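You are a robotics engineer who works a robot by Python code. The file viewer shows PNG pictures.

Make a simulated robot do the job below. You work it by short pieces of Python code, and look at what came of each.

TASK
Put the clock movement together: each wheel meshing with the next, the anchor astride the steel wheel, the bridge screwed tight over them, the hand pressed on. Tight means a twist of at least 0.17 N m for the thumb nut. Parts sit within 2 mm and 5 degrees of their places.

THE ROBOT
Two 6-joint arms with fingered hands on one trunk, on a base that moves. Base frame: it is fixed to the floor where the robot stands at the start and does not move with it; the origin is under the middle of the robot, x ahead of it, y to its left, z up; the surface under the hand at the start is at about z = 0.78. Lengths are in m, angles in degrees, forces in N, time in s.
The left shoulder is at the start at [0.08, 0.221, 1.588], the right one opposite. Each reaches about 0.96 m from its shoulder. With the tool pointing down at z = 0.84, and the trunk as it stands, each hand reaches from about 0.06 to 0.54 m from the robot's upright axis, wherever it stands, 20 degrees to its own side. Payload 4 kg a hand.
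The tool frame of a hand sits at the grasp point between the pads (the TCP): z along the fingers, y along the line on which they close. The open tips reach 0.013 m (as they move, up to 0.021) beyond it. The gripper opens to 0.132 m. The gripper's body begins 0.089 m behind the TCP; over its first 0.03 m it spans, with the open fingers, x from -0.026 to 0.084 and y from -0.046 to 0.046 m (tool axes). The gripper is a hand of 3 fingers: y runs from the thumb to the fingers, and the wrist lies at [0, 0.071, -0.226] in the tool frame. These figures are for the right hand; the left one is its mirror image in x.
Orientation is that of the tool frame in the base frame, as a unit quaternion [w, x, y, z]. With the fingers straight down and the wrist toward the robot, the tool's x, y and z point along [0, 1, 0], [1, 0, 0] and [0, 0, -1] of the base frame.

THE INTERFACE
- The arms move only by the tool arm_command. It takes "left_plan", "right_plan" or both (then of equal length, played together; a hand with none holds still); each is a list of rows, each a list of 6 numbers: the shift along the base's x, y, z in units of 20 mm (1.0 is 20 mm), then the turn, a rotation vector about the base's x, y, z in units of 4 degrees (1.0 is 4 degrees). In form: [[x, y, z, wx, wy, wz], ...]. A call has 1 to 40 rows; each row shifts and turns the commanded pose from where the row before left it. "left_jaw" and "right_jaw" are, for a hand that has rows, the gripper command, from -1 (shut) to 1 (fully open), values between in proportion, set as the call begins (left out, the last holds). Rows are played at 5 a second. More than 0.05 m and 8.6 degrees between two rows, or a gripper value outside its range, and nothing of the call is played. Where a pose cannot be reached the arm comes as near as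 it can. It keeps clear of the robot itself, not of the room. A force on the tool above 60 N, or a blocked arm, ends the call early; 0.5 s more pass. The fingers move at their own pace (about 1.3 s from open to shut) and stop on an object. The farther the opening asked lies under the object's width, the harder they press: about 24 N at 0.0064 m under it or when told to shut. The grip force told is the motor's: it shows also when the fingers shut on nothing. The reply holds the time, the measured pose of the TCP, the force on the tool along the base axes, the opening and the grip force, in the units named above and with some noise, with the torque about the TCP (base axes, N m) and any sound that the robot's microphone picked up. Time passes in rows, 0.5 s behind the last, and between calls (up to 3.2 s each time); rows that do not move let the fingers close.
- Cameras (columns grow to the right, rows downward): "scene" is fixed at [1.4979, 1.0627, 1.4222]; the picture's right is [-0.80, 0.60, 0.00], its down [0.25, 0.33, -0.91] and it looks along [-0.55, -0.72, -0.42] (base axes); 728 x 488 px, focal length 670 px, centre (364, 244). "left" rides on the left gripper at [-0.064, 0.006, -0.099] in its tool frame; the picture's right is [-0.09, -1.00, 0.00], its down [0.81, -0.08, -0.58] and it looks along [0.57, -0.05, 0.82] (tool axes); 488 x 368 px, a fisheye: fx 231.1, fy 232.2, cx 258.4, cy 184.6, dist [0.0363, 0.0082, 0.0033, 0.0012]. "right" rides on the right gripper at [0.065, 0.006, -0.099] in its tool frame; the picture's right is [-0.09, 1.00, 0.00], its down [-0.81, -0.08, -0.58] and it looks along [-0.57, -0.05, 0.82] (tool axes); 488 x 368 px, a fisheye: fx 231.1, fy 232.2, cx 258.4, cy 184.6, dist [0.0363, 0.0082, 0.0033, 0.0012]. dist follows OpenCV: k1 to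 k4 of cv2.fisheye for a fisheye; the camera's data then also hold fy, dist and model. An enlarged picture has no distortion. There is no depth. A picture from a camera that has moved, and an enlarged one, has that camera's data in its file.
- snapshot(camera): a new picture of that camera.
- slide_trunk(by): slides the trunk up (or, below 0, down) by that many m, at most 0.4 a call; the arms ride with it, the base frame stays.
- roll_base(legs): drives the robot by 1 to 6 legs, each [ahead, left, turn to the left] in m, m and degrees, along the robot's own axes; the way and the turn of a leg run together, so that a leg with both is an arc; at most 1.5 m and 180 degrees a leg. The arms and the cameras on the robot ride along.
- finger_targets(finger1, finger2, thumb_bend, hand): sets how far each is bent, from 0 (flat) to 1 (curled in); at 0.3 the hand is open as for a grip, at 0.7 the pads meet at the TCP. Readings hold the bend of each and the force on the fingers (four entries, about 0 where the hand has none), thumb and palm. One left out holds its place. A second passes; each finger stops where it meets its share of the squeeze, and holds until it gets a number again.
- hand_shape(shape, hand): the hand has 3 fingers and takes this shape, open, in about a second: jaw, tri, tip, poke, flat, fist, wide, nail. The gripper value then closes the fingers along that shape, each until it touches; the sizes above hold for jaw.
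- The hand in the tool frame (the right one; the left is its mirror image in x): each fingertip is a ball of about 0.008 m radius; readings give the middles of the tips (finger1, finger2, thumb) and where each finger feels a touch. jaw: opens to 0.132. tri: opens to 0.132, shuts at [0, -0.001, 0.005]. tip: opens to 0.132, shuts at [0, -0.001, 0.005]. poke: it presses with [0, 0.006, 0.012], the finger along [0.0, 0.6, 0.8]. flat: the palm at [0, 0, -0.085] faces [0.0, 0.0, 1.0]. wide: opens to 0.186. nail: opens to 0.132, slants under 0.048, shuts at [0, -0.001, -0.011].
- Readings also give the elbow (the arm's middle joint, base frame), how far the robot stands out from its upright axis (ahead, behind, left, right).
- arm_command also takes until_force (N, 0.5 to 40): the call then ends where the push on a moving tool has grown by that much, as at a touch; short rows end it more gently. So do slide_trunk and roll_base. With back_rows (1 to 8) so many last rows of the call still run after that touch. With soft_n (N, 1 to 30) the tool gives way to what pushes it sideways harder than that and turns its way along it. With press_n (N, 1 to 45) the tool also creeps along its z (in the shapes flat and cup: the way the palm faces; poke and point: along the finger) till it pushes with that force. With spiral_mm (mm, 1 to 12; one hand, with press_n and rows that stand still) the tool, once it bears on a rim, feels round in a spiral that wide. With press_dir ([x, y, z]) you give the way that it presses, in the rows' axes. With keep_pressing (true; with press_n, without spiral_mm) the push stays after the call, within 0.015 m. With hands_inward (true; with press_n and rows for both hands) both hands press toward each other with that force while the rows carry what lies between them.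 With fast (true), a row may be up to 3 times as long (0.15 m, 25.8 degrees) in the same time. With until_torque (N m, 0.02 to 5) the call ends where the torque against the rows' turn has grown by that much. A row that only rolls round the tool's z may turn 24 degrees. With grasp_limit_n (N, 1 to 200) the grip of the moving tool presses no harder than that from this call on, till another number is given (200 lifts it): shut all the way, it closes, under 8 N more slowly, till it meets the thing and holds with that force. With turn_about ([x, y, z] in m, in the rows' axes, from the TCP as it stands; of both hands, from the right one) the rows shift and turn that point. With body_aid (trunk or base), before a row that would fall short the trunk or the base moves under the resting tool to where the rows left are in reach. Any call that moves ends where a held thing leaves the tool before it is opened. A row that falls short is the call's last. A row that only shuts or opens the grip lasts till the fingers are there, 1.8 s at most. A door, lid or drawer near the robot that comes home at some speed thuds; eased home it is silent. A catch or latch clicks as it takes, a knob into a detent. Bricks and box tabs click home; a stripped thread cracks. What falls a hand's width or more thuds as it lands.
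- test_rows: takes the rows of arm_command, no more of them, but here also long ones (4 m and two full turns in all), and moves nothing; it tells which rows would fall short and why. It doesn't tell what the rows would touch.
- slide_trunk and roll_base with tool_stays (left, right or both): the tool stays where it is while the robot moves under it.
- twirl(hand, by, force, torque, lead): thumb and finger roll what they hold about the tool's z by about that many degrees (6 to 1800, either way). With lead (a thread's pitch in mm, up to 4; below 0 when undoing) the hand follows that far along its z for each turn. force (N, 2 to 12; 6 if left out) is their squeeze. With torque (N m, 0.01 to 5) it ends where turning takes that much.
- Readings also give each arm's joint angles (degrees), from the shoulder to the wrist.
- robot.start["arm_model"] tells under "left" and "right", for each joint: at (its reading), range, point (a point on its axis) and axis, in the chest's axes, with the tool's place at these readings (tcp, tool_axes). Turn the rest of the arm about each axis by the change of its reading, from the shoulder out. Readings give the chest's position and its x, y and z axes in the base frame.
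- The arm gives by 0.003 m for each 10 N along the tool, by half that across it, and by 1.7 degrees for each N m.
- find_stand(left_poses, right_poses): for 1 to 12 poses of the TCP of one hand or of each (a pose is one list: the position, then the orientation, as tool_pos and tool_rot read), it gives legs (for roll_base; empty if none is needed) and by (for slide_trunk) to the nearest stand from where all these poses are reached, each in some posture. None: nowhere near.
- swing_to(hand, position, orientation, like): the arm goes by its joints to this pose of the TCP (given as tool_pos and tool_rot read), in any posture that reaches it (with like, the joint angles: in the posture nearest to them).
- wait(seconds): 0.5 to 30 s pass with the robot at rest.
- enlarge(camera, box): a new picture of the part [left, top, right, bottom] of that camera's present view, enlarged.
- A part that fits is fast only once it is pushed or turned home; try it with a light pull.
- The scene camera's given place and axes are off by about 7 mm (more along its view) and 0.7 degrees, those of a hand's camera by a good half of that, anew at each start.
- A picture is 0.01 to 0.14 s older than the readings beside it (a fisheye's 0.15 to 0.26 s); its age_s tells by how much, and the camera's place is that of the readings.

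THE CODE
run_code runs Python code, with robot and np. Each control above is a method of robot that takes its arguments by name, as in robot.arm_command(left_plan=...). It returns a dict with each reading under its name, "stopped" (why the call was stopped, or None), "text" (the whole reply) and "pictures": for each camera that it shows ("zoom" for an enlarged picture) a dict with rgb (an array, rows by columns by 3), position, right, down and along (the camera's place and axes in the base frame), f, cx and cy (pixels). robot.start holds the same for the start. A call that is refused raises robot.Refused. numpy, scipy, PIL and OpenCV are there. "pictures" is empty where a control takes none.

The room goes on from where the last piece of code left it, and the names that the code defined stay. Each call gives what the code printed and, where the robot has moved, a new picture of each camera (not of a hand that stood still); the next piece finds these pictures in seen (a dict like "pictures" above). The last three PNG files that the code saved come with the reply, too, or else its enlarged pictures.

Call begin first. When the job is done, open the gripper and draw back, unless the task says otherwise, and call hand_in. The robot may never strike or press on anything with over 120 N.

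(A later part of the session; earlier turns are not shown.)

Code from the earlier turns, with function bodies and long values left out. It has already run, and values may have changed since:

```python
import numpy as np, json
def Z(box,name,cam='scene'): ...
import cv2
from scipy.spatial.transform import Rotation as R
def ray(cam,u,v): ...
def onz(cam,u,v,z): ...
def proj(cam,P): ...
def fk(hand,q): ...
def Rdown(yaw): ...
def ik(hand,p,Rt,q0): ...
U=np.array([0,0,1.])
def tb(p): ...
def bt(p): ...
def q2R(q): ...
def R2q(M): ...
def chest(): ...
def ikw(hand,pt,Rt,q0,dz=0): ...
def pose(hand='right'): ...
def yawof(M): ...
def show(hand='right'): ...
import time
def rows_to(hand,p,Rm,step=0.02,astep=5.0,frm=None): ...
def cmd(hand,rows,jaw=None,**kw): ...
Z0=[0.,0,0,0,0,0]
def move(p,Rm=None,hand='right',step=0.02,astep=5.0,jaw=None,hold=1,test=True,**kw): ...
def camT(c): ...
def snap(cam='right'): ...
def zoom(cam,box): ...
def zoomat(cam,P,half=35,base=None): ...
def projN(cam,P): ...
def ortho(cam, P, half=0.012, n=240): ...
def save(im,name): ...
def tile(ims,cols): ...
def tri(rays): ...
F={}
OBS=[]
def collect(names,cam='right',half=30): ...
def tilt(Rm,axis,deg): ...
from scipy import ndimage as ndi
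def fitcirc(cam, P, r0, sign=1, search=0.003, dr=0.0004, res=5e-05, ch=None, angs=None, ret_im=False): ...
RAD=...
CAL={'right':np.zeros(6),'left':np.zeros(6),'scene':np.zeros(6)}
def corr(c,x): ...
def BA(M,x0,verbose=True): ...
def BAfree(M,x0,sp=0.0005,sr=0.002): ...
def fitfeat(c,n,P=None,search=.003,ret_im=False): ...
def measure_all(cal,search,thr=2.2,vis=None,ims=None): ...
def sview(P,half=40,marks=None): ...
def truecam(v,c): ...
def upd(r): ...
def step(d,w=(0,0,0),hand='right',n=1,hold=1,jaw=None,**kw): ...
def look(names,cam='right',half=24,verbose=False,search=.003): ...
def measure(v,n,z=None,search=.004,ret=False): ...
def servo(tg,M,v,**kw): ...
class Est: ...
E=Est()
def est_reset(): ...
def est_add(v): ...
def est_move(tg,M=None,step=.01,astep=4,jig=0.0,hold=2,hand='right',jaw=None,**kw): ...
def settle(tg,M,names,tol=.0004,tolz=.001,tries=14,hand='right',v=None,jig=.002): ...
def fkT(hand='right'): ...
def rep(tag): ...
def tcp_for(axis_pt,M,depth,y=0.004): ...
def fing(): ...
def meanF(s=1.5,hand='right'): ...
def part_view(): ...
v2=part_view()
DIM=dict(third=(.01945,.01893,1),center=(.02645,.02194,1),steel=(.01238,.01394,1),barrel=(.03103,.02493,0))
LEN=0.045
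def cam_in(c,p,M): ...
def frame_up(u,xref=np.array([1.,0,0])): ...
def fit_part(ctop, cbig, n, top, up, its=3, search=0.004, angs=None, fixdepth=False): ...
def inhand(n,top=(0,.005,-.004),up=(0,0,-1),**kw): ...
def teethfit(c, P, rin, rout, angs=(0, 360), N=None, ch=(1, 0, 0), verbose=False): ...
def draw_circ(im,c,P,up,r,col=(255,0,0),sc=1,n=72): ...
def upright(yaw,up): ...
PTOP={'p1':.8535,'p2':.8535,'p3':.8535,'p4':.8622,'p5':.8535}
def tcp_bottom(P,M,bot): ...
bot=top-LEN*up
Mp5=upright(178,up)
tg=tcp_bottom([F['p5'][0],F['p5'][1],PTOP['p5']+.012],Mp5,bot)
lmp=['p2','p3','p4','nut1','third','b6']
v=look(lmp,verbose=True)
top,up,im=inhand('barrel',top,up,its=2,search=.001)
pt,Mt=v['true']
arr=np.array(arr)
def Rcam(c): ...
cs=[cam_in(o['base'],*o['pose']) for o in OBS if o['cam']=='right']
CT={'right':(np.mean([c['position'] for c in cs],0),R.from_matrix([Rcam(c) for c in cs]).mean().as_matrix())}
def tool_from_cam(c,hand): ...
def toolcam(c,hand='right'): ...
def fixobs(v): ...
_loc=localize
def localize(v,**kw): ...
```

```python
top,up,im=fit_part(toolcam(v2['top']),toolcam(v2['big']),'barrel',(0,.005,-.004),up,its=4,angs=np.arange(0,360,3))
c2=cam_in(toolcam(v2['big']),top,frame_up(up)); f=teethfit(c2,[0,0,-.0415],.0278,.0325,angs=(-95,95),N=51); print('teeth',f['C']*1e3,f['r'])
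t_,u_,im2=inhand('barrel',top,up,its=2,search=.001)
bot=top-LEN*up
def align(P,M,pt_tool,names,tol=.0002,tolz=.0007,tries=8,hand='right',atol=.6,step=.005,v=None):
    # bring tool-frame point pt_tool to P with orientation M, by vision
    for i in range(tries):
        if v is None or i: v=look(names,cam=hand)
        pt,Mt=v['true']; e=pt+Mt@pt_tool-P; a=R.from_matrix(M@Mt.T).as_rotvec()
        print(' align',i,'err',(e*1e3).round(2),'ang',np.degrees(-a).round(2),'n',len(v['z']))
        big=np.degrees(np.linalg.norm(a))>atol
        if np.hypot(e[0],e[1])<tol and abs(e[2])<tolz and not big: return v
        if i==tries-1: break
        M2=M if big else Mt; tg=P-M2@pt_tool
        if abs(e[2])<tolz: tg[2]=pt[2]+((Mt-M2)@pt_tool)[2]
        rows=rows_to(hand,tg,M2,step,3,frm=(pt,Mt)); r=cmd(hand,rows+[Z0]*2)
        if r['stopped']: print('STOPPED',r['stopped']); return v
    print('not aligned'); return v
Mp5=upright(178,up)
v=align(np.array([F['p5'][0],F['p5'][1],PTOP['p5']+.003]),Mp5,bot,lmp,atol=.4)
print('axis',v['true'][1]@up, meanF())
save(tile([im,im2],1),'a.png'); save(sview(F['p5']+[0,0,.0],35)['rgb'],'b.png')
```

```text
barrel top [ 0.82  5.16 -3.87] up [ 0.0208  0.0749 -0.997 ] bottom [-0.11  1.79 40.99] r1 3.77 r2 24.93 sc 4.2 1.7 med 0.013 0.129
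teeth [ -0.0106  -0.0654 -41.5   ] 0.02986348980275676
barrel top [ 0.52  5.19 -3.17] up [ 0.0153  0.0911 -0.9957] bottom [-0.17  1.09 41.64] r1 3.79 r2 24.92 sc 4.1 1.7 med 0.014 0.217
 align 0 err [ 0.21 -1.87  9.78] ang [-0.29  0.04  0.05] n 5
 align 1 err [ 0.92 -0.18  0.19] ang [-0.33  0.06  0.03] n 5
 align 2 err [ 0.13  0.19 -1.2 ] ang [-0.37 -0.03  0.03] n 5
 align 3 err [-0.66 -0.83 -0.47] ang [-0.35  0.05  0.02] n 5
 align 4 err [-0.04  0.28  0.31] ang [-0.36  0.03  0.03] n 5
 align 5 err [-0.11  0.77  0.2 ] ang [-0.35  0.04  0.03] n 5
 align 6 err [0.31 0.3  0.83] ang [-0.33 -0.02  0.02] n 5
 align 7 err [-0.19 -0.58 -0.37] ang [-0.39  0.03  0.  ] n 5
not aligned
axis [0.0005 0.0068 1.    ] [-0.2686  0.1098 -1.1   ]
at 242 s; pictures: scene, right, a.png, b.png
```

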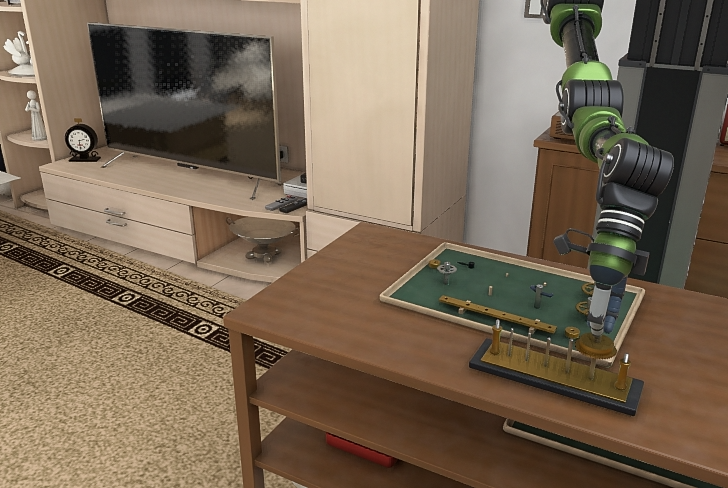

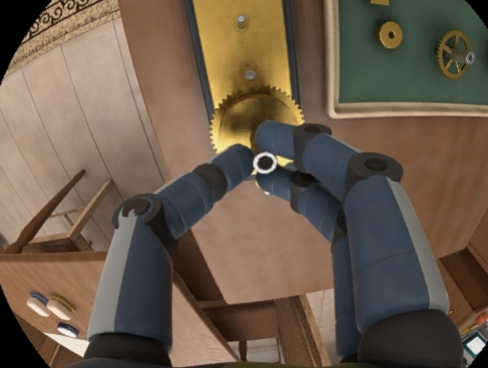

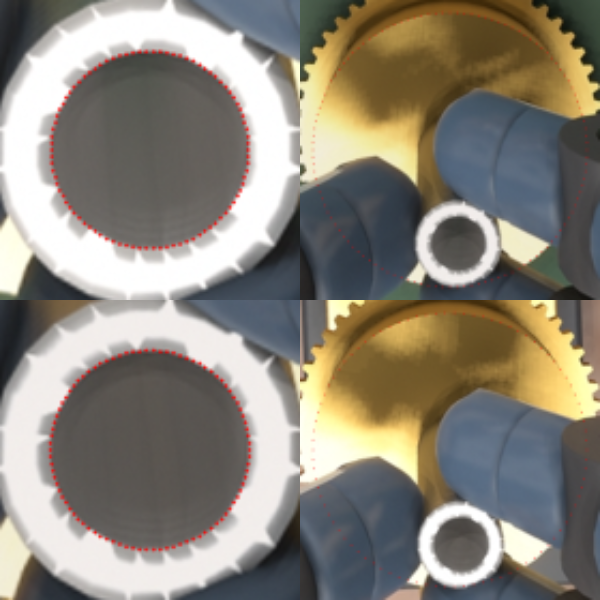

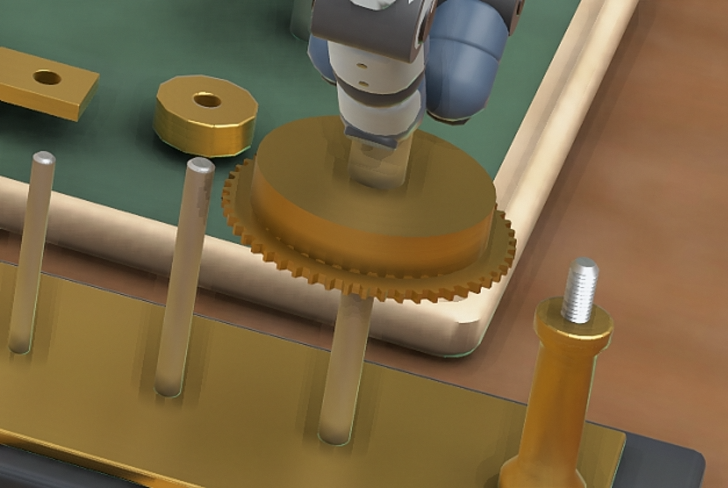

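```python
big=zoom('right',[180,70,340,230])
a=v2['big']['rgb'];b=big['rgb']
save(tile([cv2.resize(x[50:260,90:390],None,fx=2.5,fy=2.5,interpolation=cv2.INTER_CUBIC) for x in(a,b)],1),'a.png')
c2=cam_in(toolcam(big),top,frame_up(up))
for ch in((1,0,0),(1,0,-1)):
    f=teethfit(c2,[0,0,-.0415],.0278,.0325,angs=(-95,95),N=51,ch=ch); print('teeth',f['C']*1e3,f['r'],f['n'],f['med'])
```

```text
teeth [  0.5819   0.6501 -41.5   ] 0.02958624673053449 0.45657894736842103 0.37907089936175
teeth [  6.199    0.9052 -41.5   ] 0.02719160415834388 0.31842105263157894 0.34920192639656733
at 242 s; pictures: a.png
```

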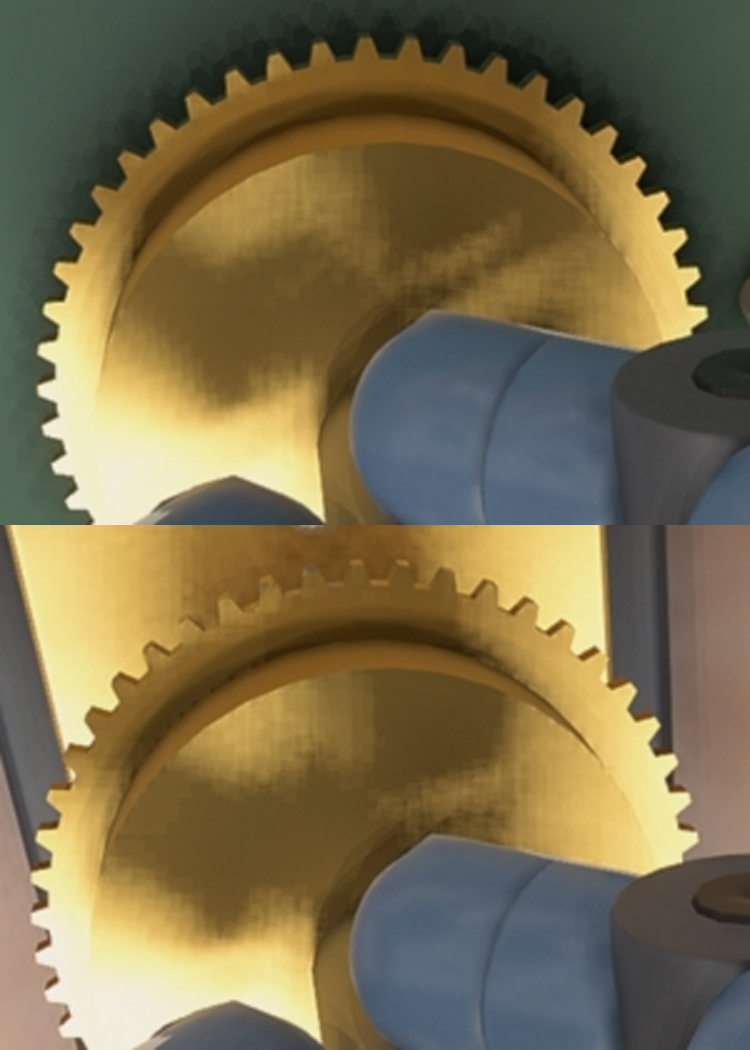

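```python
top,up,im2=inhand('barrel',t_,u_,its=2,search=.001); bot=top-LEN*up
Mp5=upright(178,up)
v=align(np.array([F['p5'][0],F['p5'][1],PTOP['p5']+.003]),Mp5,bot,lmp,atol=.6,tol=.00045,tolz=.001)
top,up,im2=inhand('barrel',top,up,its=2,search=.001); bot=top-LEN*up
pt,Mt=v['true']; e=(pt+Mt@bot-[F['p5'][0],F['p5'][1],PTOP['p5']])*1e3; print('bottom-pin',e,'axis',Mt@up)
def status(n,pin,names,top,up):
    v=look(names); t,u,im=inhand(n,top,up,its=2,search=.0015); pt,Mt=v['true']; P=np.array([F[pin][0],F[pin][1],PTOP[pin]])
    print('  bottom-pin',((pt+Mt@(t-LEN*u)-P)*1e3).round(2),'top-pin',((pt+Mt@t-P)*1e3).round(2),'axis',np.degrees(Mt@u)[:2].round(2),'F',meanF(1.0).round(2))
    return v,t,u,im
if np.hypot(e[0],e[1])<.7:
    step([0,0,-7],n=12,hold=1,until_force=2.5); show()
    v,top,up,im=status('barrel','p5',lmp,top,up)
save(sview(F['p5']+[0,0,.0],35)['rgb'],'b.png')
```

```text
barrel top [ 0.49  5.2  -3.1 ] up [ 0.0144  0.0918 -0.9957] bottom [-0.16  1.07 41.71] r1 3.79 r2 24.90 sc 4.1 1.7 med 0.013 0.182
 align 0 err [ 0.6  -0.38 -1.29] ang [-0.77 -0.97  0.05] n 5
 align 1 err [ 0.16 -0.49 -0.29] ang [-0.16 -0.02  0.07] n 4
 align 2 err [ 0.19  0.37 -0.1 ] ang [0.24 0.12 0.07] n 4
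barrel top [ 0.61  5.23 -3.33] up [ 0.0138  0.0957 -0.9953] bottom [-0.01  0.92 41.46] r1 3.80 r2 24.96 sc 4.1 1.7 med 0.013 0.163
bottom-pin [0.3552 0.2132 3.1317] axis [-0.0019 -0.0035  1.    ]
right t 246.5 pos [0.8704 0.2448 0.8906] yaw 177.97 z [-0.0934 -0.0087 -0.9956] F [-0.7 -1.  -1.4] M [-0.03  0.01 -0.02] gap 0.0 grip 3.5 stop None
barrel top [ 0.59  5.28 -3.26] up [ 0.0145  0.105  -0.9944] bottom [-0.06  0.55 41.49] r1 3.78 r2 24.88 sc 4.1 1.6 med 0.016 0.215
  bottom-pin [-0.19  0.05 -3.85] top-pin [-0.65 -0.1  41.14] axis [-0.58 -0.19] F [ 0.03  0.16 -0.96]
at 248 s; pictures: scene, right, b.png
```

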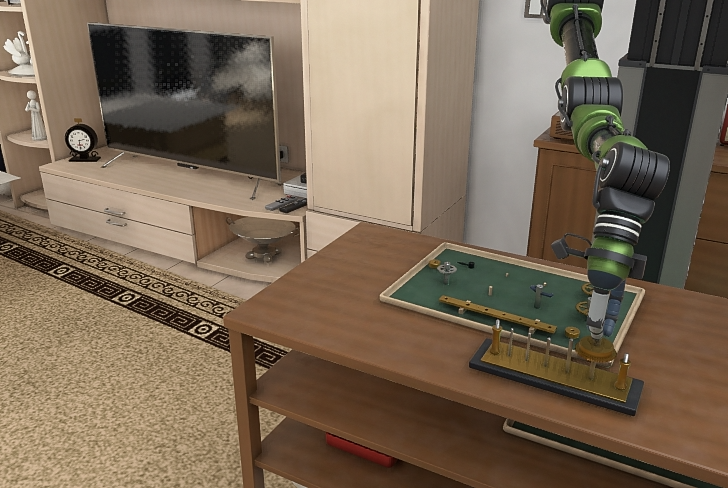

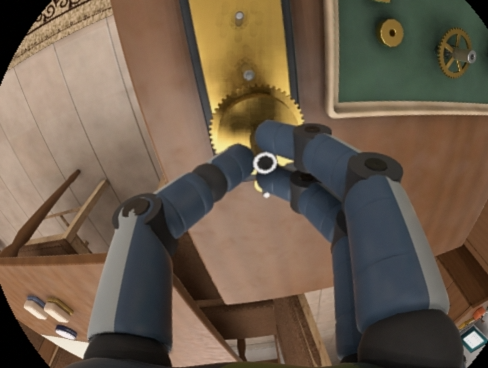

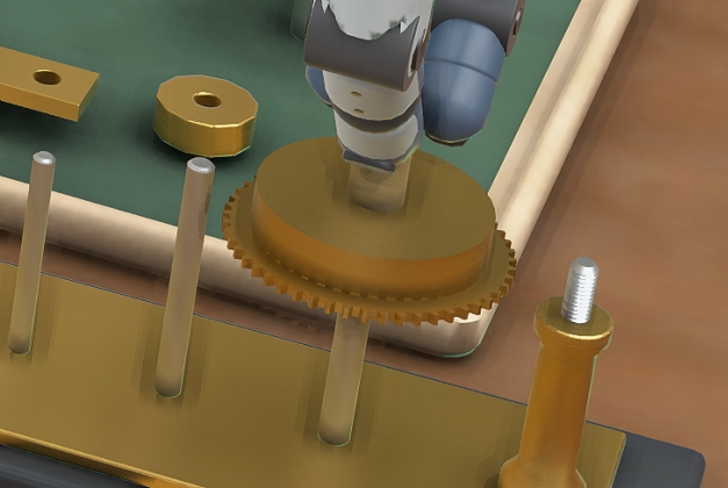

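```python
def lower(n,pin,names,v,top,up,to,stage=13,uf=2.5,rate=1.0,bias=(0,0)):
    P=np.array([F[pin][0]+bias[0],F[pin][1]+bias[1],PTOP[pin]])
    for k in range(8):
        pt,Mt=v['true']; et=(pt+Mt@top-P)*1e3; zb=(pt+Mt@(top-LEN*up)-P)[2]*1e3
        dz=max(-stage,to-zb)
        if dz>-.6: break
        cx=-et[:2]*.7 if np.hypot(*et[:2])>.3 else np.zeros(2)
        r=step([cx[0],cx[1],dz],n=int(np.ceil(-dz/rate)),hold=1,until_force=uf)
        v,t2,up,im=status(n,pin,names,top,up); slip=(t2-top)[2]; top=t2
        if r['stopped'] or slip<-.001: break
    return v,top,up
v,top,up=lower('barrel','p5',lmp,v,top,up,-49)
fing(); save(sview(F['p5']-[0,0,.02],35)['rgb'],'b.png')
```

```text
barrel top [ 0.47  5.23 -3.07] up [ 0.01    0.0958 -0.9953] bottom [ 0.02  0.92 41.72] r1 3.81 r2 24.98 sc 4.3 1.6 med 0.012 0.181
  bottom-pin [  0.14  -0.05 -15.97] top-pin [ 0.05 -0.07 29.03] axis [-0.12 -0.03] F [ 0.3  -0.11 -1.07]
barrel top [ 0.9   5.27 -3.94] up [-0.0025  0.0762 -0.9971] bottom [ 1.02  1.84 40.92] r1 3.77 r2 24.99 sc 3.8 1.7 med 0.018 0.125
  bottom-pin [ -0.15  -0.04 -29.44] top-pin [ 0.7   0.56 15.55] axis [1.08 0.76] F [ 0.19 -0.44 -1.21]
barrel top [ 0.01  5.44 -2.15] up [-0.0014  0.101  -0.9949] bottom [ 0.07  0.89 42.62] r1 3.86 r2 24.95 sc 4.2 1.6 med 0.030 0.246
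  bottom-pin [  0.47   0.01 -43.82] top-pin [0.2  0.57 1.18] axis [-0.34  0.71] F [-0.46  0.11 -1.06]
barrel top [ 0.03  4.97 -2.84] up [-0.006   0.0895 -0.996 ] bottom [ 0.3   0.94 41.98] r1 4.02 r2 24.95 sc 3.6 1.6 med 0.113 0.230
  bottom-pin [ -0.31  -0.32 -47.1 ] top-pin [-0.15  0.45 -2.11] axis [0.21 0.99] F [ 1.65  0.8  -0.52]
barrel top [ 0.48  5.13 -2.92] up [ 0.0097  0.092  -0.9957] bottom [ 0.04  0.99 41.89] r1 4.28 r2 24.93 sc 2.0 1.5 med 0.101 0.277
  bottom-pin [ -0.38   0.1  -49.65] top-pin [-0.28  0.09 -4.65] axis [ 0.13 -0.01] F [ 1.01  0.59 -0.7 ]
gap 0.0 grip 3.7 tips [[11.8, 8.8, 5.0], [-12.2, 5.7, 5.0], [0.4, -9.2, 4.0]] F [2.2, 2.0, 0.1, 0.1, 2.9, 0.0] touch [[5.9, 4.9, 4.9], [-4.9, 4.8, 4.5], [1.3, -2.0, 5.0]]
at 265 s; pictures: scene, right, b.png
```

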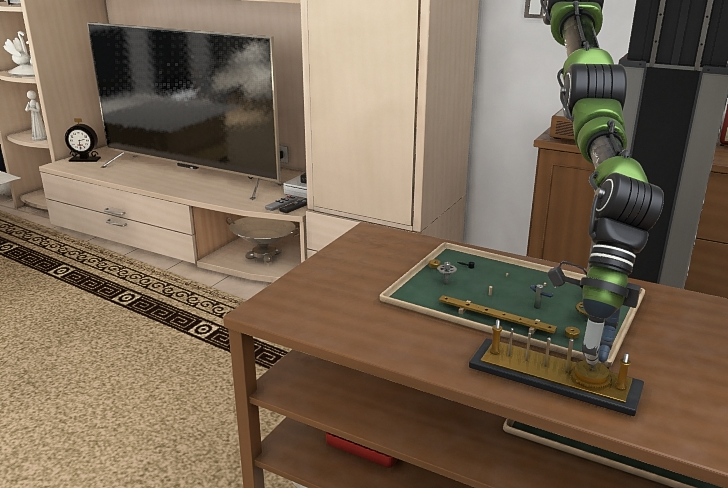

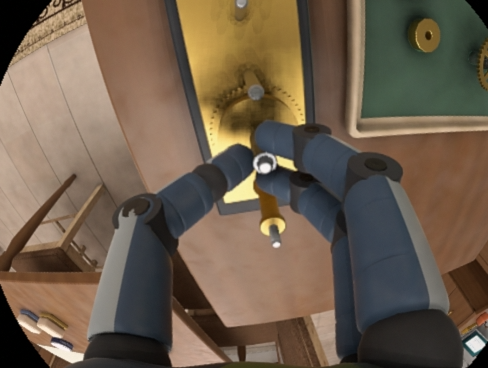

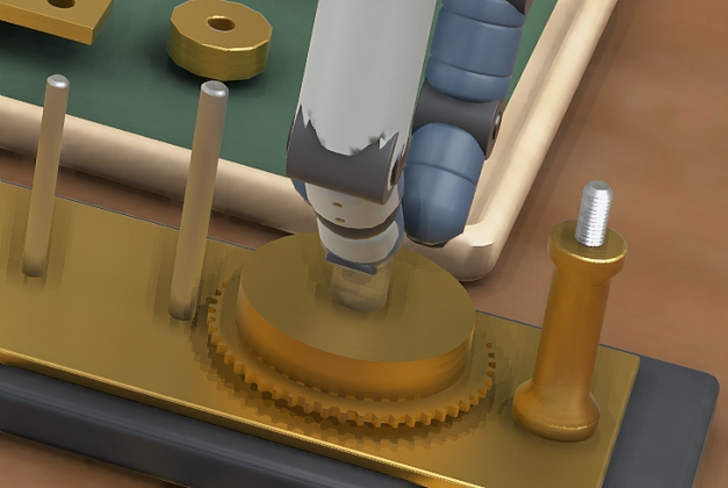

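```python
step([0,0,-3],n=6,hold=1,until_force=2); print(meanF())
v=look(['p3','p4','nut1','sB'],verbose=True); print('tool',v['true'][0])
r=cmd('right',[Z0]*6,jaw=-0.6); fing(); show()
step([0,0,45],n=9,hold=2); show()
v=collect(['p2','p3','p4','p5','sB','nut1','third','b6'],half=24); localize(v)
zz=truecam(v,zoom('right',[180,50,340,210]))
t,u,im=fit_part(truecam(v,v['z']['p5']),zz,'barrel',[F['p5'][0],F['p5'][1],.8465],[0,0,1],its=1,search=.001)
save(zz['rgb'],'a.png')
z=sview(F['p5']-[0,0,.02],35); im=cv2.resize(z['rgb'],None,fx=1.5,fy=1.5)
for h,r in((0,.006),(.031,.025)): draw_circ(im,z,np.r_[F['p5'][:2],.8465-h],U,r,sc=1.5,n=36)
save(im,'b.png')
```

```text
STOPPED stopped in row 7 (right hand): the force on the tool changed by as much as was asked; the commanded pose now lies on the row's line, as far along as the tool got
[ 1.444   1.0175 -0.12  ]
loc [-1.27  0.43  0.75] [-0.04 -0.02 -0.03] {'p4': 0.02, 'nut1': 0.01, 'sB': 0.01}
tool [0.8705 0.2447 0.8435]
gap 0.0264 grip 0.1 tips [[11.7, 21.8, 6.4], [-12.2, 20.7, 5.2], [0.0, -22.1, 4.1]] F [0.1, 0.0, 0.0, 0.0, 0.0, 0.0] touch [[5.8, 4.9, 4.8], [-5.9, 5.1, 5.7], [1.0, -2.3, 5.6]]
right t 271.1 pos [0.8707 0.245  0.8434] yaw 177.97 z [-0.0934 -0.0087 -0.9956] F [ 0.1 -0.2  0.2] M [-0.03 -0.02 -0.01] gap 0.0264 grip 0.1 stop None
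right t 273.6 pos [0.8686 0.2443 0.8887] yaw 177.97 z [-0.0934 -0.0087 -0.9956] F [-0.  -0.1  0.9] M [ 0.01 -0.   -0.02] gap 0.0264 grip 0.2 stop None
loc [-0.58 -1.   -0.94] [ 0.08 -0.04 -0.03] {'p3': 0.05, 'p4': 0.07, 'sB': 0.02, 'nut1': 0.04, 'third': 0.03}
barrel top [865.81 244.95 847.24] up [-0.0016  0.0152  0.9999] bottom [865.88 244.26 802.24] r1 4.23 r2 25.04 sc 1.9 2.3 med 0.132 0.047
at 274 s; pictures: scene, right, a.png, b.png
```

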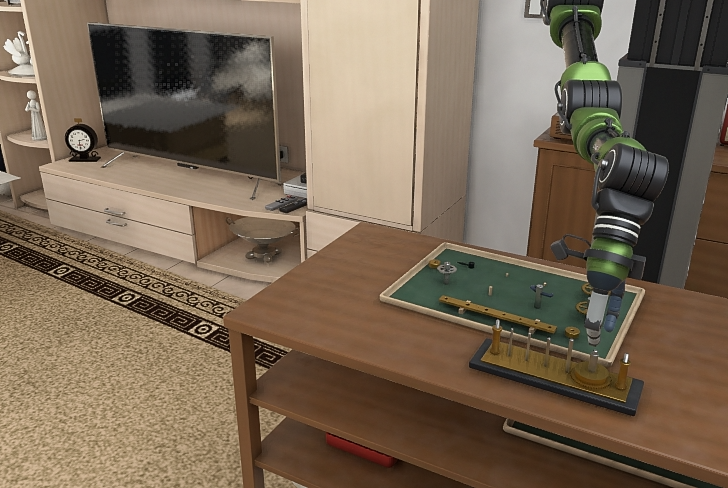

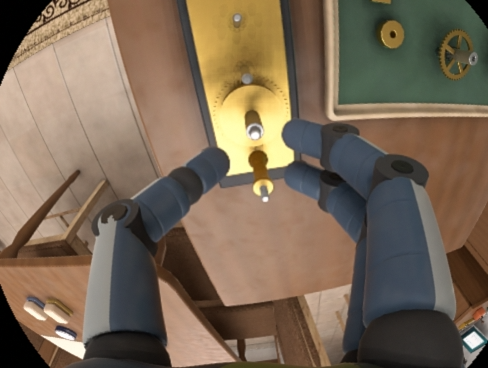

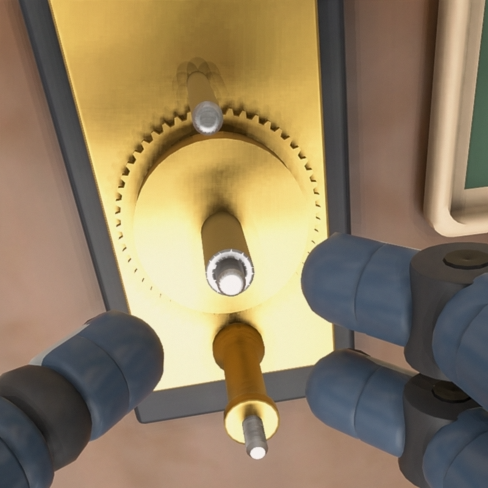

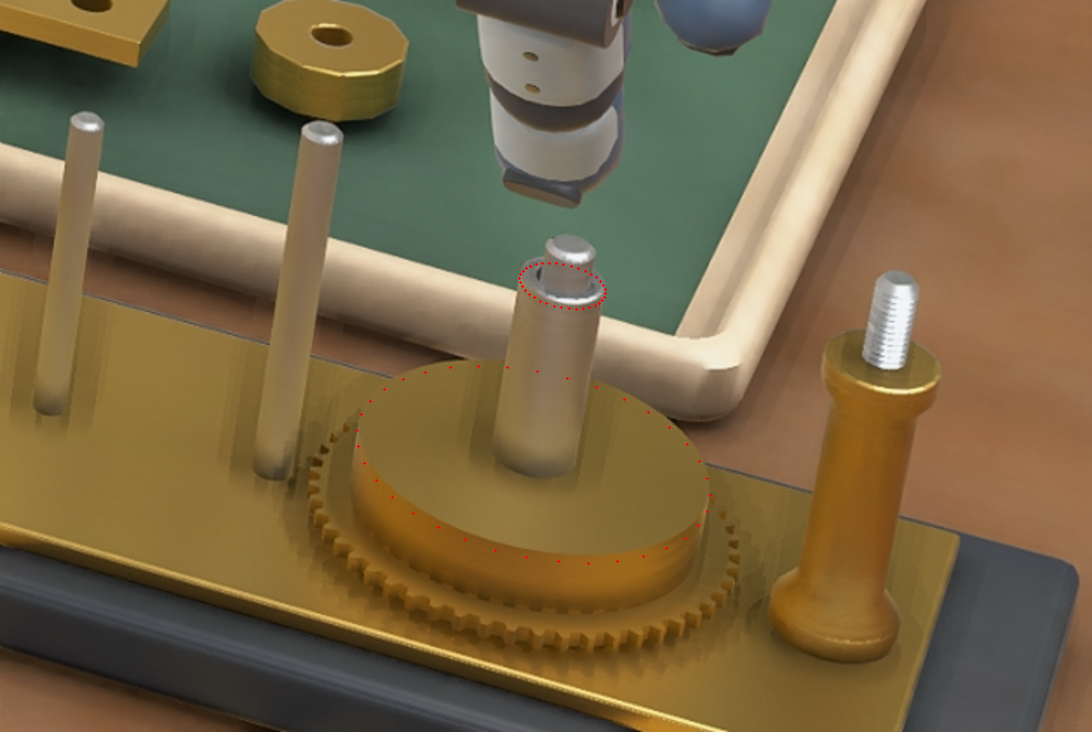

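```python
del RAD['barrel']
Mg=Rdown(178)
move([.80,.22,.92],Mg,jaw=-0.5,grasp_limit_n=200)
move(tcp_for(F['center'],Mg,0)+[0,0,.06],Mg); move(tcp_for(F['center'],Mg,0)+[0,0,.028],Mg,step=.008,hold=2); show()
lmc=['third','nut1','b6','b5','anchor','sA','sB']
v=collect(lmc+['center'],half=24); localize(v,names=lmc)
print(F['center']); C=measure(v,'center')
save(v['base']['rgb'],'a.png')
```

```text
right t 280.2 pos [0.5728 0.1927 0.8624] yaw 177.98 z [-0.0011  0.0017 -1.    ] F [ 0.7  0.1 -0.8] M [-0.01 -0.03  0.01] gap 0.0327 grip 0.1 stop None
loc [ 1.57 -0.82  1.79] [-0.03 -0.06 -0.01] {'third': 0.0, 'anchor': 0.01}
[0.5706 0.1927 0.8344]
center [0.5707 0.1926 0.8344] r 3.26 med 0.011 sc 4.7
at 280 s; pictures: scene, right, a.png
```

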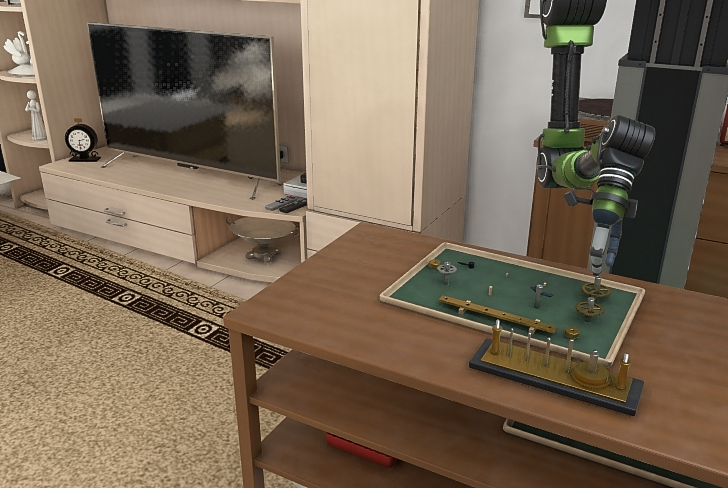

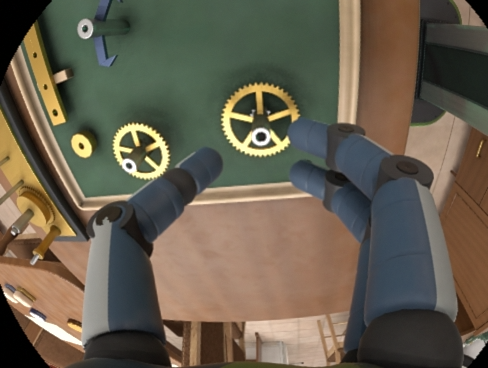

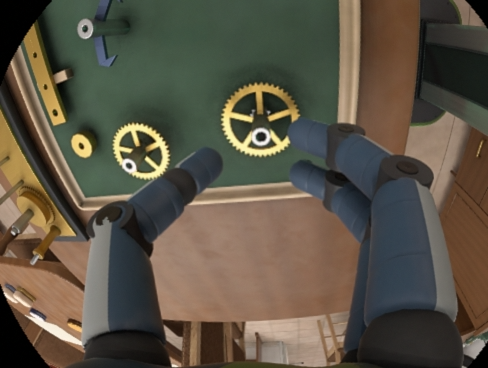

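```python
def grip_tube(n,Mg,names,depth=.004,xy=(.0005,.0042),force=3):
    gp=np.array([xy[0],xy[1],-depth])
    v=align(F[n]+[0,0,.022],Mg,gp,names,tol=.001,tolz=.002,tries=3)
    v=align(F[n],Mg,gp,names,tol=.0004,tolz=.0008,tries=8,v=v,step=.003)
    cmd('right',[Z0]*4,jaw=-0.8); fing()
    cmd('right',[Z0]*10,jaw=-1,grasp_limit_n=force); fing()
    return v
v=grip_tube('center',Mg,['third','anchor','center'])
top,up,im=inhand('center',(.0005,.0045,-.004),(0,0,-1)); print(meanF())
save(tile([im,zoom('right',[180,70,340,230])['rgb']],2),'a.png'); save(sview(F['center']-[0,0,.015],30)['rgb'],'b.png')
```

```text
align 0 err [-0.87 -0.09 10.78] ang [ 0.05 -0.04  0.07] n 3
 align 1 err [ 0.38  0.02 -0.19] ang [0.11 0.03 0.1 ] n 3
 align 0 err [ 0.38  0.02 21.81] ang [0.11 0.03 0.1 ] n 3
 align 1 err [ 0.4  -0.47 -0.1 ] ang [ 0.13 -0.01  0.1 ] n 3
 align 2 err [-0.54  0.09 -0.51] ang [ 0.1  -0.03  0.1 ] n 3
 align 3 err [-0.06  0.08  0.08] ang [0.15 0.04 0.14] n 3
gap 0.0142 grip 0.1 tips [[12.5, 14.2, 5.1], [-12.3, 15.2, 5.4], [-0.1, -16.7, 3.7]] F [0.0, 0.0, 0.0, 0.1, 0.0, 0.1] touch [[5.8, 4.9, 4.8], [-5.9, 5.1, 5.7], [1.0, -2.3, 5.6]]
gap 0.0004 grip 3.7 tips [[11.7, 7.8, 6.3], [-12.9, 4.8, 5.5], [0.1, -9.2, 4.1]] F [3.5, 1.6, 0.0, 0.0, 3.9, 0.1] touch [[6.0, 5.0, 5.3], [-6.2, 3.6, 4.7], [1.9, -1.6, 3.8]]
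center top [ 1.11  4.23 -4.38] up [ 0.0124  0.0099 -0.9999] bottom [ 0.55  3.78 40.62] r1 3.25 r2 21.95 sc 4.7 1.7 med 0.010 0.100
[-0.0981  0.0989  0.08  ]
at 291 s; pictures: scene, right, a.png, b.png
```

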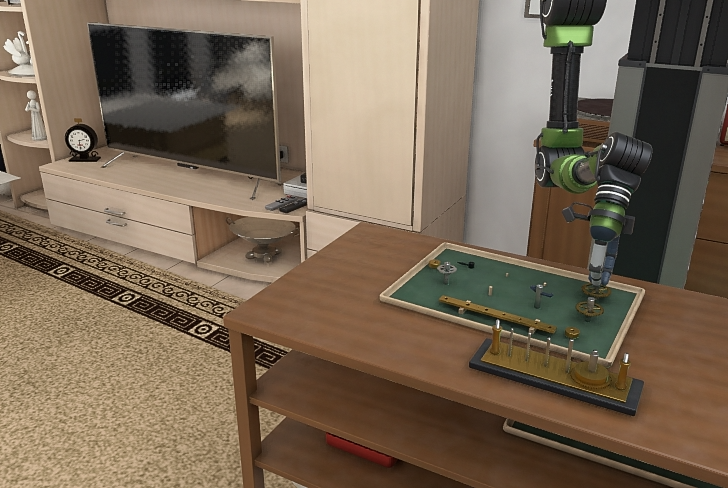

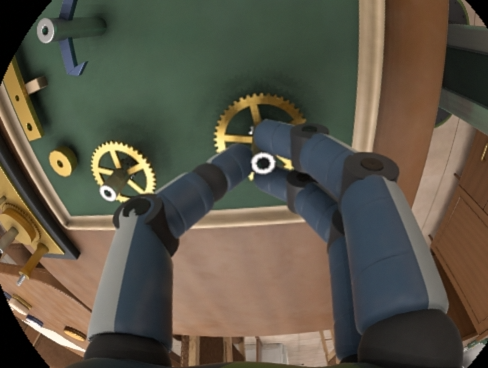

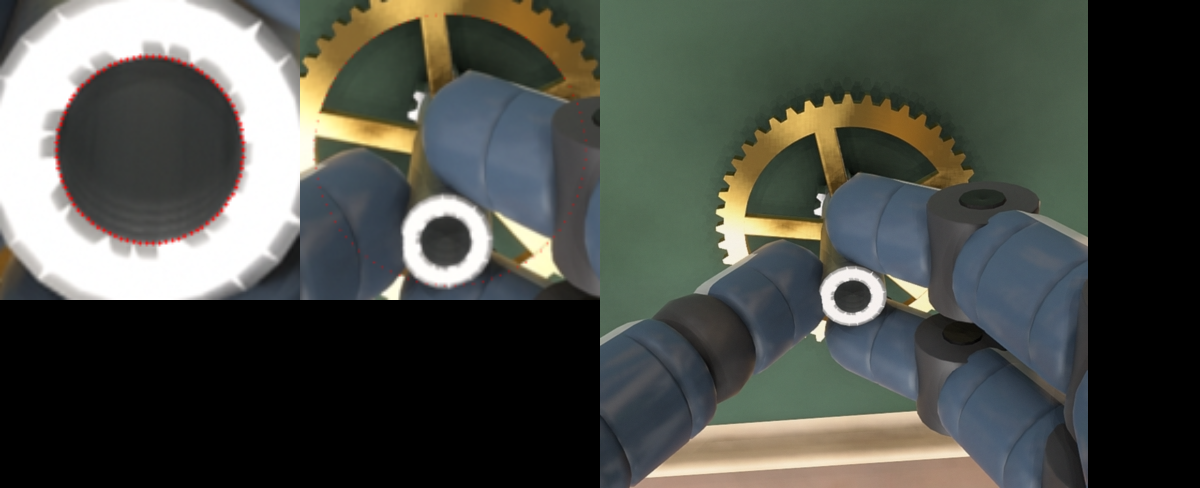

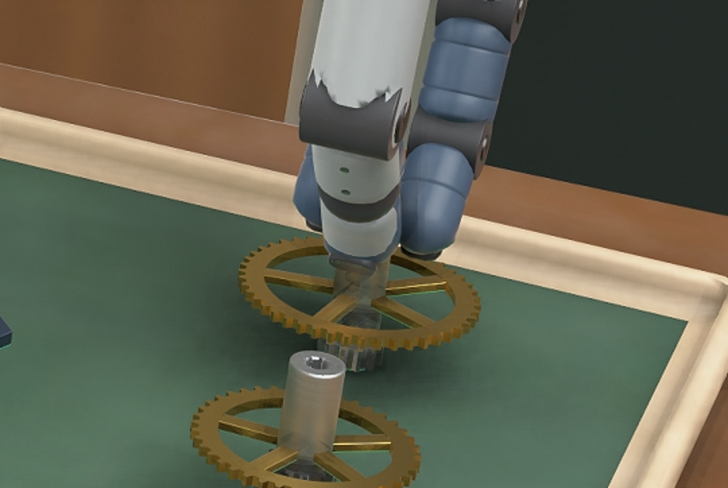

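```python
step([0,0,12],n=10,hold=1,until_force=3); print(meanF()); fing()
step([0,0,23],n=8,hold=1,until_force=3); print(meanF()); fing()
top,up,im=inhand('center',top,up)
big=zoom('right',[180,70,340,230]); c2=cam_in(toolcam(big),top,frame_up(up)); f=teethfit(c2,[0,0,-DIM['center'][0]],.024,.029,angs=(-95,60),N=46); print('teeth',f['C']*1e3,f['r'],f['phase'],f['n'],f['med'])
save(tile([im,big['rgb']],2),'a.png'); save(sview(F['center']+[0,0,-.005],30)['rgb'],'b.png')
```

```text
[-0.1973 -0.317  -0.27  ]
gap 0.0004 grip 3.1 tips [[11.7, 7.8, 6.3], [-11.9, 6.5, 5.6], [0.1, -9.2, 4.1]] F [4.0, 1.8, 0.1, 0.0, 3.8, 0.0] touch [[6.0, 4.2, 5.8], [-5.4, 4.0, 5.7], [1.4, -2.0, 3.7]]
[ 0.1888 -0.0191 -0.3   ]
gap 0.0004 grip 3.6 tips [[12.2, 7.3, 6.1], [-11.9, 6.5, 5.6], [0.1, -9.2, 4.1]] F [4.1, 1.8, 0.0, 0.1, 3.9, 0.0] touch [[5.7, 3.5, 6.5], [-4.5, 3.7, 6.0], [1.0, -2.1, 5.1]]
center top [-2.07  4.09  0.69] up [-0.0642  0.068  -0.9956] bottom [ 0.82  1.03 45.49] r1 3.48 r2 21.94 sc 4.1 0.7 med 0.036 0.282
teeth [  0.2598  -0.7377 -26.45  ] 0.027538263901174594 -2.3553593438455978 0.3241935483870968 0.054061278643448674
at 298 s; pictures: scene, right, a.png, b.png
```

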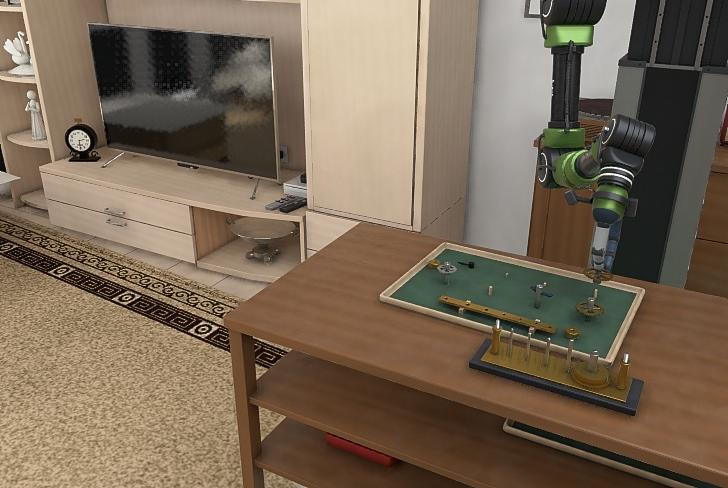

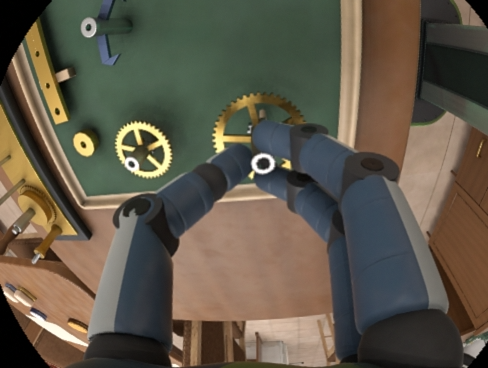

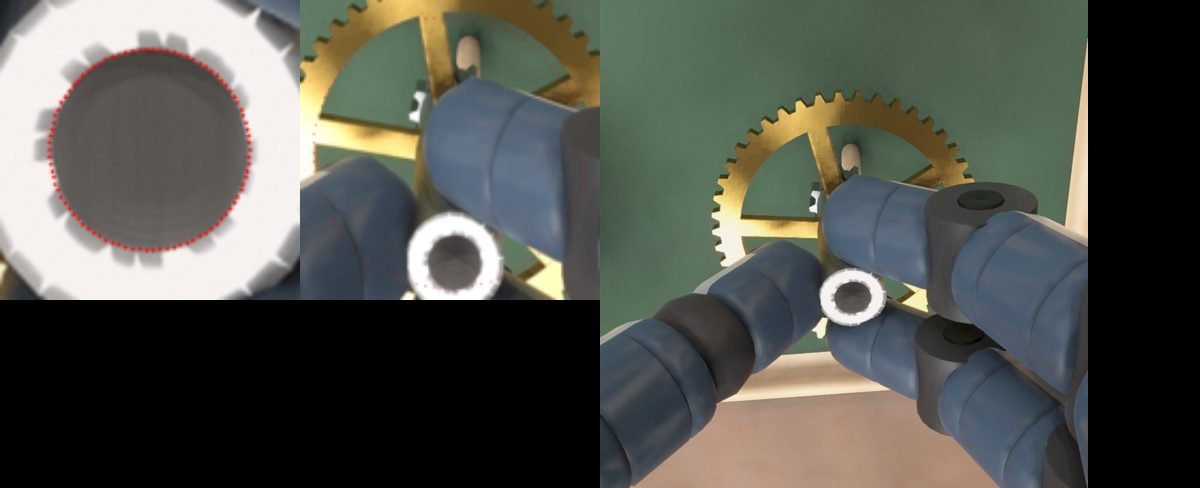

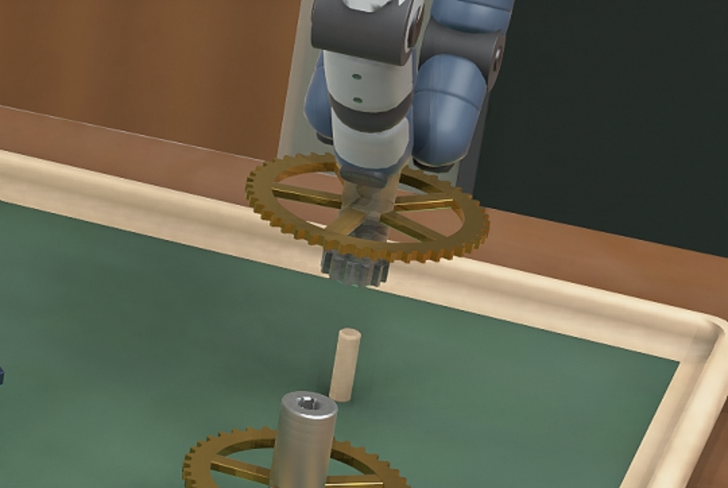

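```python
from scipy.optimize import minimize
GEAR=dict(center=(46,.0278,.0261),third=(41,.0248,.0231),steel=(32,.0198,.0181),barrel=(51,.0308,.0291))
def outline(n):
    N,rt,rr=GEAR[n]; P=[];Nn=[]
    wt,wb=.00045,.00108   # half widths at tip and root
    for k in range(N):
        a=2*np.pi*k/N; e=np.array([np.cos(a),np.sin(a)]); t=np.array([-e[1],e[0]])
        P.append(e*rt); Nn.append(e)
        for s in(1,-1):
            A_=e*rt+t*s*wt; B_=e*rr+t*s*wb; d=(A_-B_)/np.linalg.norm(A_-B_); nn=np.array([-d[1],d[0]])*s
            for f in(.3,.7): P.append(B_+(A_-B_)*f); Nn.append(nn)
        a+=np.pi/N; e=np.array([np.cos(a),np.sin(a)]); P.append(e*rr); Nn.append(e)
    if n!='barrel':
        for a in np.arange(0,6.283,.035):
            e=np.array([np.cos(a),np.sin(a)]); P.append(e*DIM[n][1]); Nn.append(-e)
    return np.array(P),np.array(Nn)
def fingermask(rgb):
    x=ndi.gaussian_filter(rgb.astype(float),(1.5,1.5,0)); m=(x[...,2]>x[...,1]+6)&(x[...,2]>x[...,0]+14)
    m=ndi.binary_opening(m,iterations=3); return ndi.binary_dilation(m,iterations=5)
def track(ctop,cbig,n,top,up,search=.003,sdepth=.0006,topfit=True,phase=None):
    h=DIM[n][0] if n!='barrel' else .0415; top=np.array(top,float); up=np.array(up,float); up/=np.linalg.norm(up)
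    Mp=frame_up(up); c1=cam_in(ctop,top,Mp); c2=cam_in(cbig,top,Mp)
    f1=fitcirc(c1,np.zeros(3),RAD[n],1,search=min(search,.003),ret_im=True) if topfit else dict(C=np.zeros(3),r=0,score=0)
    o=c1['position']; d=f1['C']-o; d/=np.linalg.norm(d)
    P2,N2=outline(n); rgb=cbig['rgb']; msk=fingermask(rgb); H,W=msk.shape; N=GEAR[n][0]
    def grads(s):
        g=ndi.gaussian_filter(rgb.astype(np.float32),(s,s,0)); gy,gx=np.gradient(g,axis=(0,1)); gx[msk]=0; gy[msk]=0; return gx,gy
    def pts(x):
        t=f1['C']+d*x[2]*1e-3; u=np.array([(t[0]-x[0]*1e-3)/h,(t[1]-x[1]*1e-3)/h,0]); u[2]=np.sqrt(1-u[0]**2-u[1]**2)
        Mq=frame_up(u); a=np.radians(x[3]); Rz=np.array([[np.cos(a),-np.sin(a)],[np.sin(a),np.cos(a)]])
        return t,u,t-u*h+(P2@Rz.T)@Mq[:,:2].T,(np.stack([-N2[:,1],N2[:,0]],1)@Rz.T)@Mq[:,:2].T
    def score(x,G,order=1):
        t,u,Q,Tn=pts(x); a,b=projN(c2,Q); a2,b2=projN(c2,Q+Tn*1e-4); nx,ny=b2-b,a-a2; l=np.hypot(nx,ny); nx/=l; ny/=l
        mx=a.astype(np.float32)[None];my=b.astype(np.float32)[None]
        if order: 
            x0=np.clip(np.floor(a).astype(int),0,W-2);y0=np.clip(np.floor(b).astype(int),0,H-2);fx=np.clip(a-x0,0,1)[:,None];fy=np.clip(b-y0,0,1)[:,None]
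            S=lambda g:g[y0,x0]*(1-fx)*(1-fy)+g[y0,x0+1]*fx*(1-fy)+g[y0+1,x0]*(1-fx)*fy+g[y0+1,x0+1]*fx*fy
        else: S=lambda g:cv2.remap(g,mx,my,cv2.INTER_LINEAR)[0]
        gn=np.linalg.norm(S(G[0])*nx[:,None]+S(G[1])*ny[:,None],axis=1); gt=np.linalg.norm(S(G[0])*ny[:,None]-S(G[1])*nx[:,None],axis=1)
        return np.mean(np.sqrt(gn+1)-np.sqrt(gt+1))
    G=grads(1.3); g=np.arange(-search*1e3,search*1e3+.01,.33)
    phs=np.arange(0,360/N,360/N/8) if phase is None else [phase]
    best=max(((score([a,b,0,p],G,0),a,b,p) for a in g for b in g for p in phs))
    x=np.array([best[1],best[2],0,best[3]]); G=grads(.8)
    s=minimize(lambda x:-score(x,G)+.02*(x[2]*1e-3/sdepth)**2,x,method='Nelder-Mead',options=dict(initial_simplex=np.vstack([x,x+np.diag([.2,.2,.5,.4])]),xatol=.005,fatol=1e-5,maxiter=600))
    t,u,Q,_=pts(s.x); im=cv2.resize(rgb,None,fx=2,fy=2,interpolation=cv2.INTER_CUBIC)
    for a,b in zip(*projN(c2,Q)): cv2.circle(im,(int(round(2*a+.5)),int(round(2*b+.5))),1,(255,0,0),-1)
    top=top+Mp@t; up=Mp@u
    print(n,'top',(top*1e3).round(2),'up',up.round(4),'bottom',((top-LEN*up)*1e3).round(2),'r1 %.2f sc %.1f  match %.2f phase %.2f'%(f1['r']*1e3,f1['score'],-s.fun,s.x[3]))
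    TR['phase']=s.x[3]
    return top,up,im
TR={}
def inhand(n,top,up,its=1,search=.003,**kw):
    ct=toolcam(zoom('right',[235,135,295,195])); cb=toolcam(zoom('right',[190,80,330,220]))
    for i in range(its): top,up,im=track(ct,cb,n,top,up,search=search if i==0 else .0007,**kw)
    return top,up,im
t0=time.time(); top,up,im=inhand('center',(.0011,.0042,-.0044),(0,0.03,-1),its=2); print(time.time()-t0)
save(im,'a.png')
```

```text
center top [ 0.63  4.25 -3.95] up [-0.0283  0.0366 -0.9989] bottom [ 1.9  2.6 41. ] r1 3.23 sc 4.0  match 2.02 phase 5.57
center top [ 0.56  4.25 -3.83] up [-0.0298  0.037  -0.9989] bottom [ 1.9   2.59 41.12] r1 3.27 sc 4.1  match 2.03 phase 5.56
3.802407741546631
at 298 s; pictures: a.png
```

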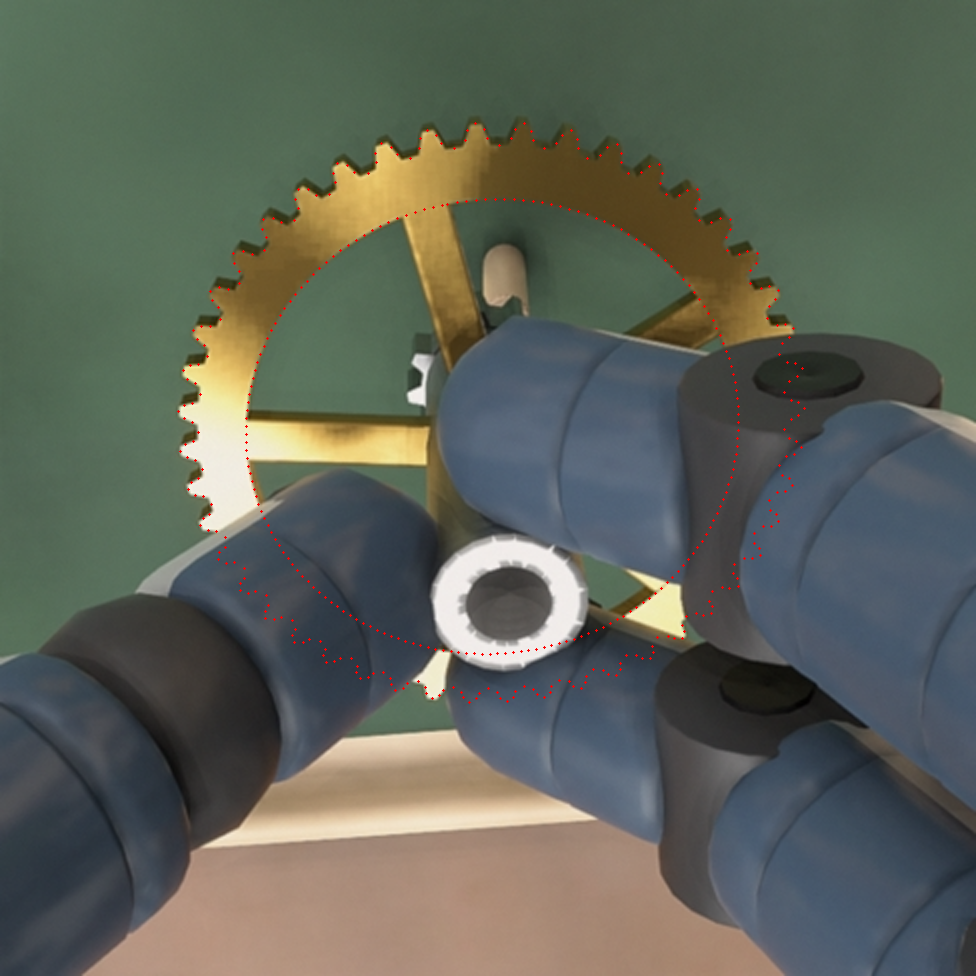

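```python
del RAD['center']; RADc=.00325
def carry_to(n,pin,top,up,yaw,names,zc=.935,bias=(0,0)):
    p,M=pose(); move(np.r_[p[:2],zc],M,step=.01)
    Mp=upright(yaw,up); P=np.array([F[pin][0]+bias[0],F[pin][1]+bias[1],PTOP[pin]])
    tg=tcp_bottom(P,Mp,top-LEN*up); move(np.r_[tg[:2],zc],Mp,step=.012)
    move(tg+[0,0,.012],Mp,step=.006,hold=2)
    top,up,im=inhand(n,top,up,search=.002); Mp=upright(yaw,up)
    v=align(P+[0,0,.003],Mp,top-LEN*up,names,atol=.6,tol=.00045,tolz=.001)
    top,up,im=inhand(n,top,up,search=.001); pt,Mt=v['true']; e=(pt+Mt@(top-LEN*up)-P)*1e3; print('bottom-pin',e,'axis',np.degrees(Mt@up)[:2])
    return v,top,up,im,e
RAD['center']=RADc
lmp=['p1','p2','p3','nut1','third','b6','b5']
v,top,up,im,e=carry_to('center','p4',top,up,178,lmp)
save(im,'a.png'); save(sview(F['p4']+[0,0,.0],35)['rgb'],'b.png')
```

```text
center top [ 0.98  4.76 -4.  ] up [ 0.0323  0.0961 -0.9948] bottom [-0.47  0.43 40.76] r1 3.33 sc 3.9  match 1.73 phase 1.46
 align 0 err [2.64 2.92 8.44] ang [ 3.61 -3.5   0.03] n 6
 align 1 err [ 0.22 -0.49 -0.11] ang [-0.07 -0.01  0.01] n 6
 align 2 err [-0.2  -0.32 -0.21] ang [-0.05 -0.06  0.01] n 6
center top [ 0.96  4.77 -3.95] up [ 0.0343  0.1002 -0.9944] bottom [-0.59  0.26 40.8 ] r1 3.27 sc 4.2  match 2.10 phase 1.36
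bottom-pin [-0.03   -0.2142  2.7385] axis [-0.2961 -0.0545]
at 310 s; pictures: scene, right, a.png, b.png
```

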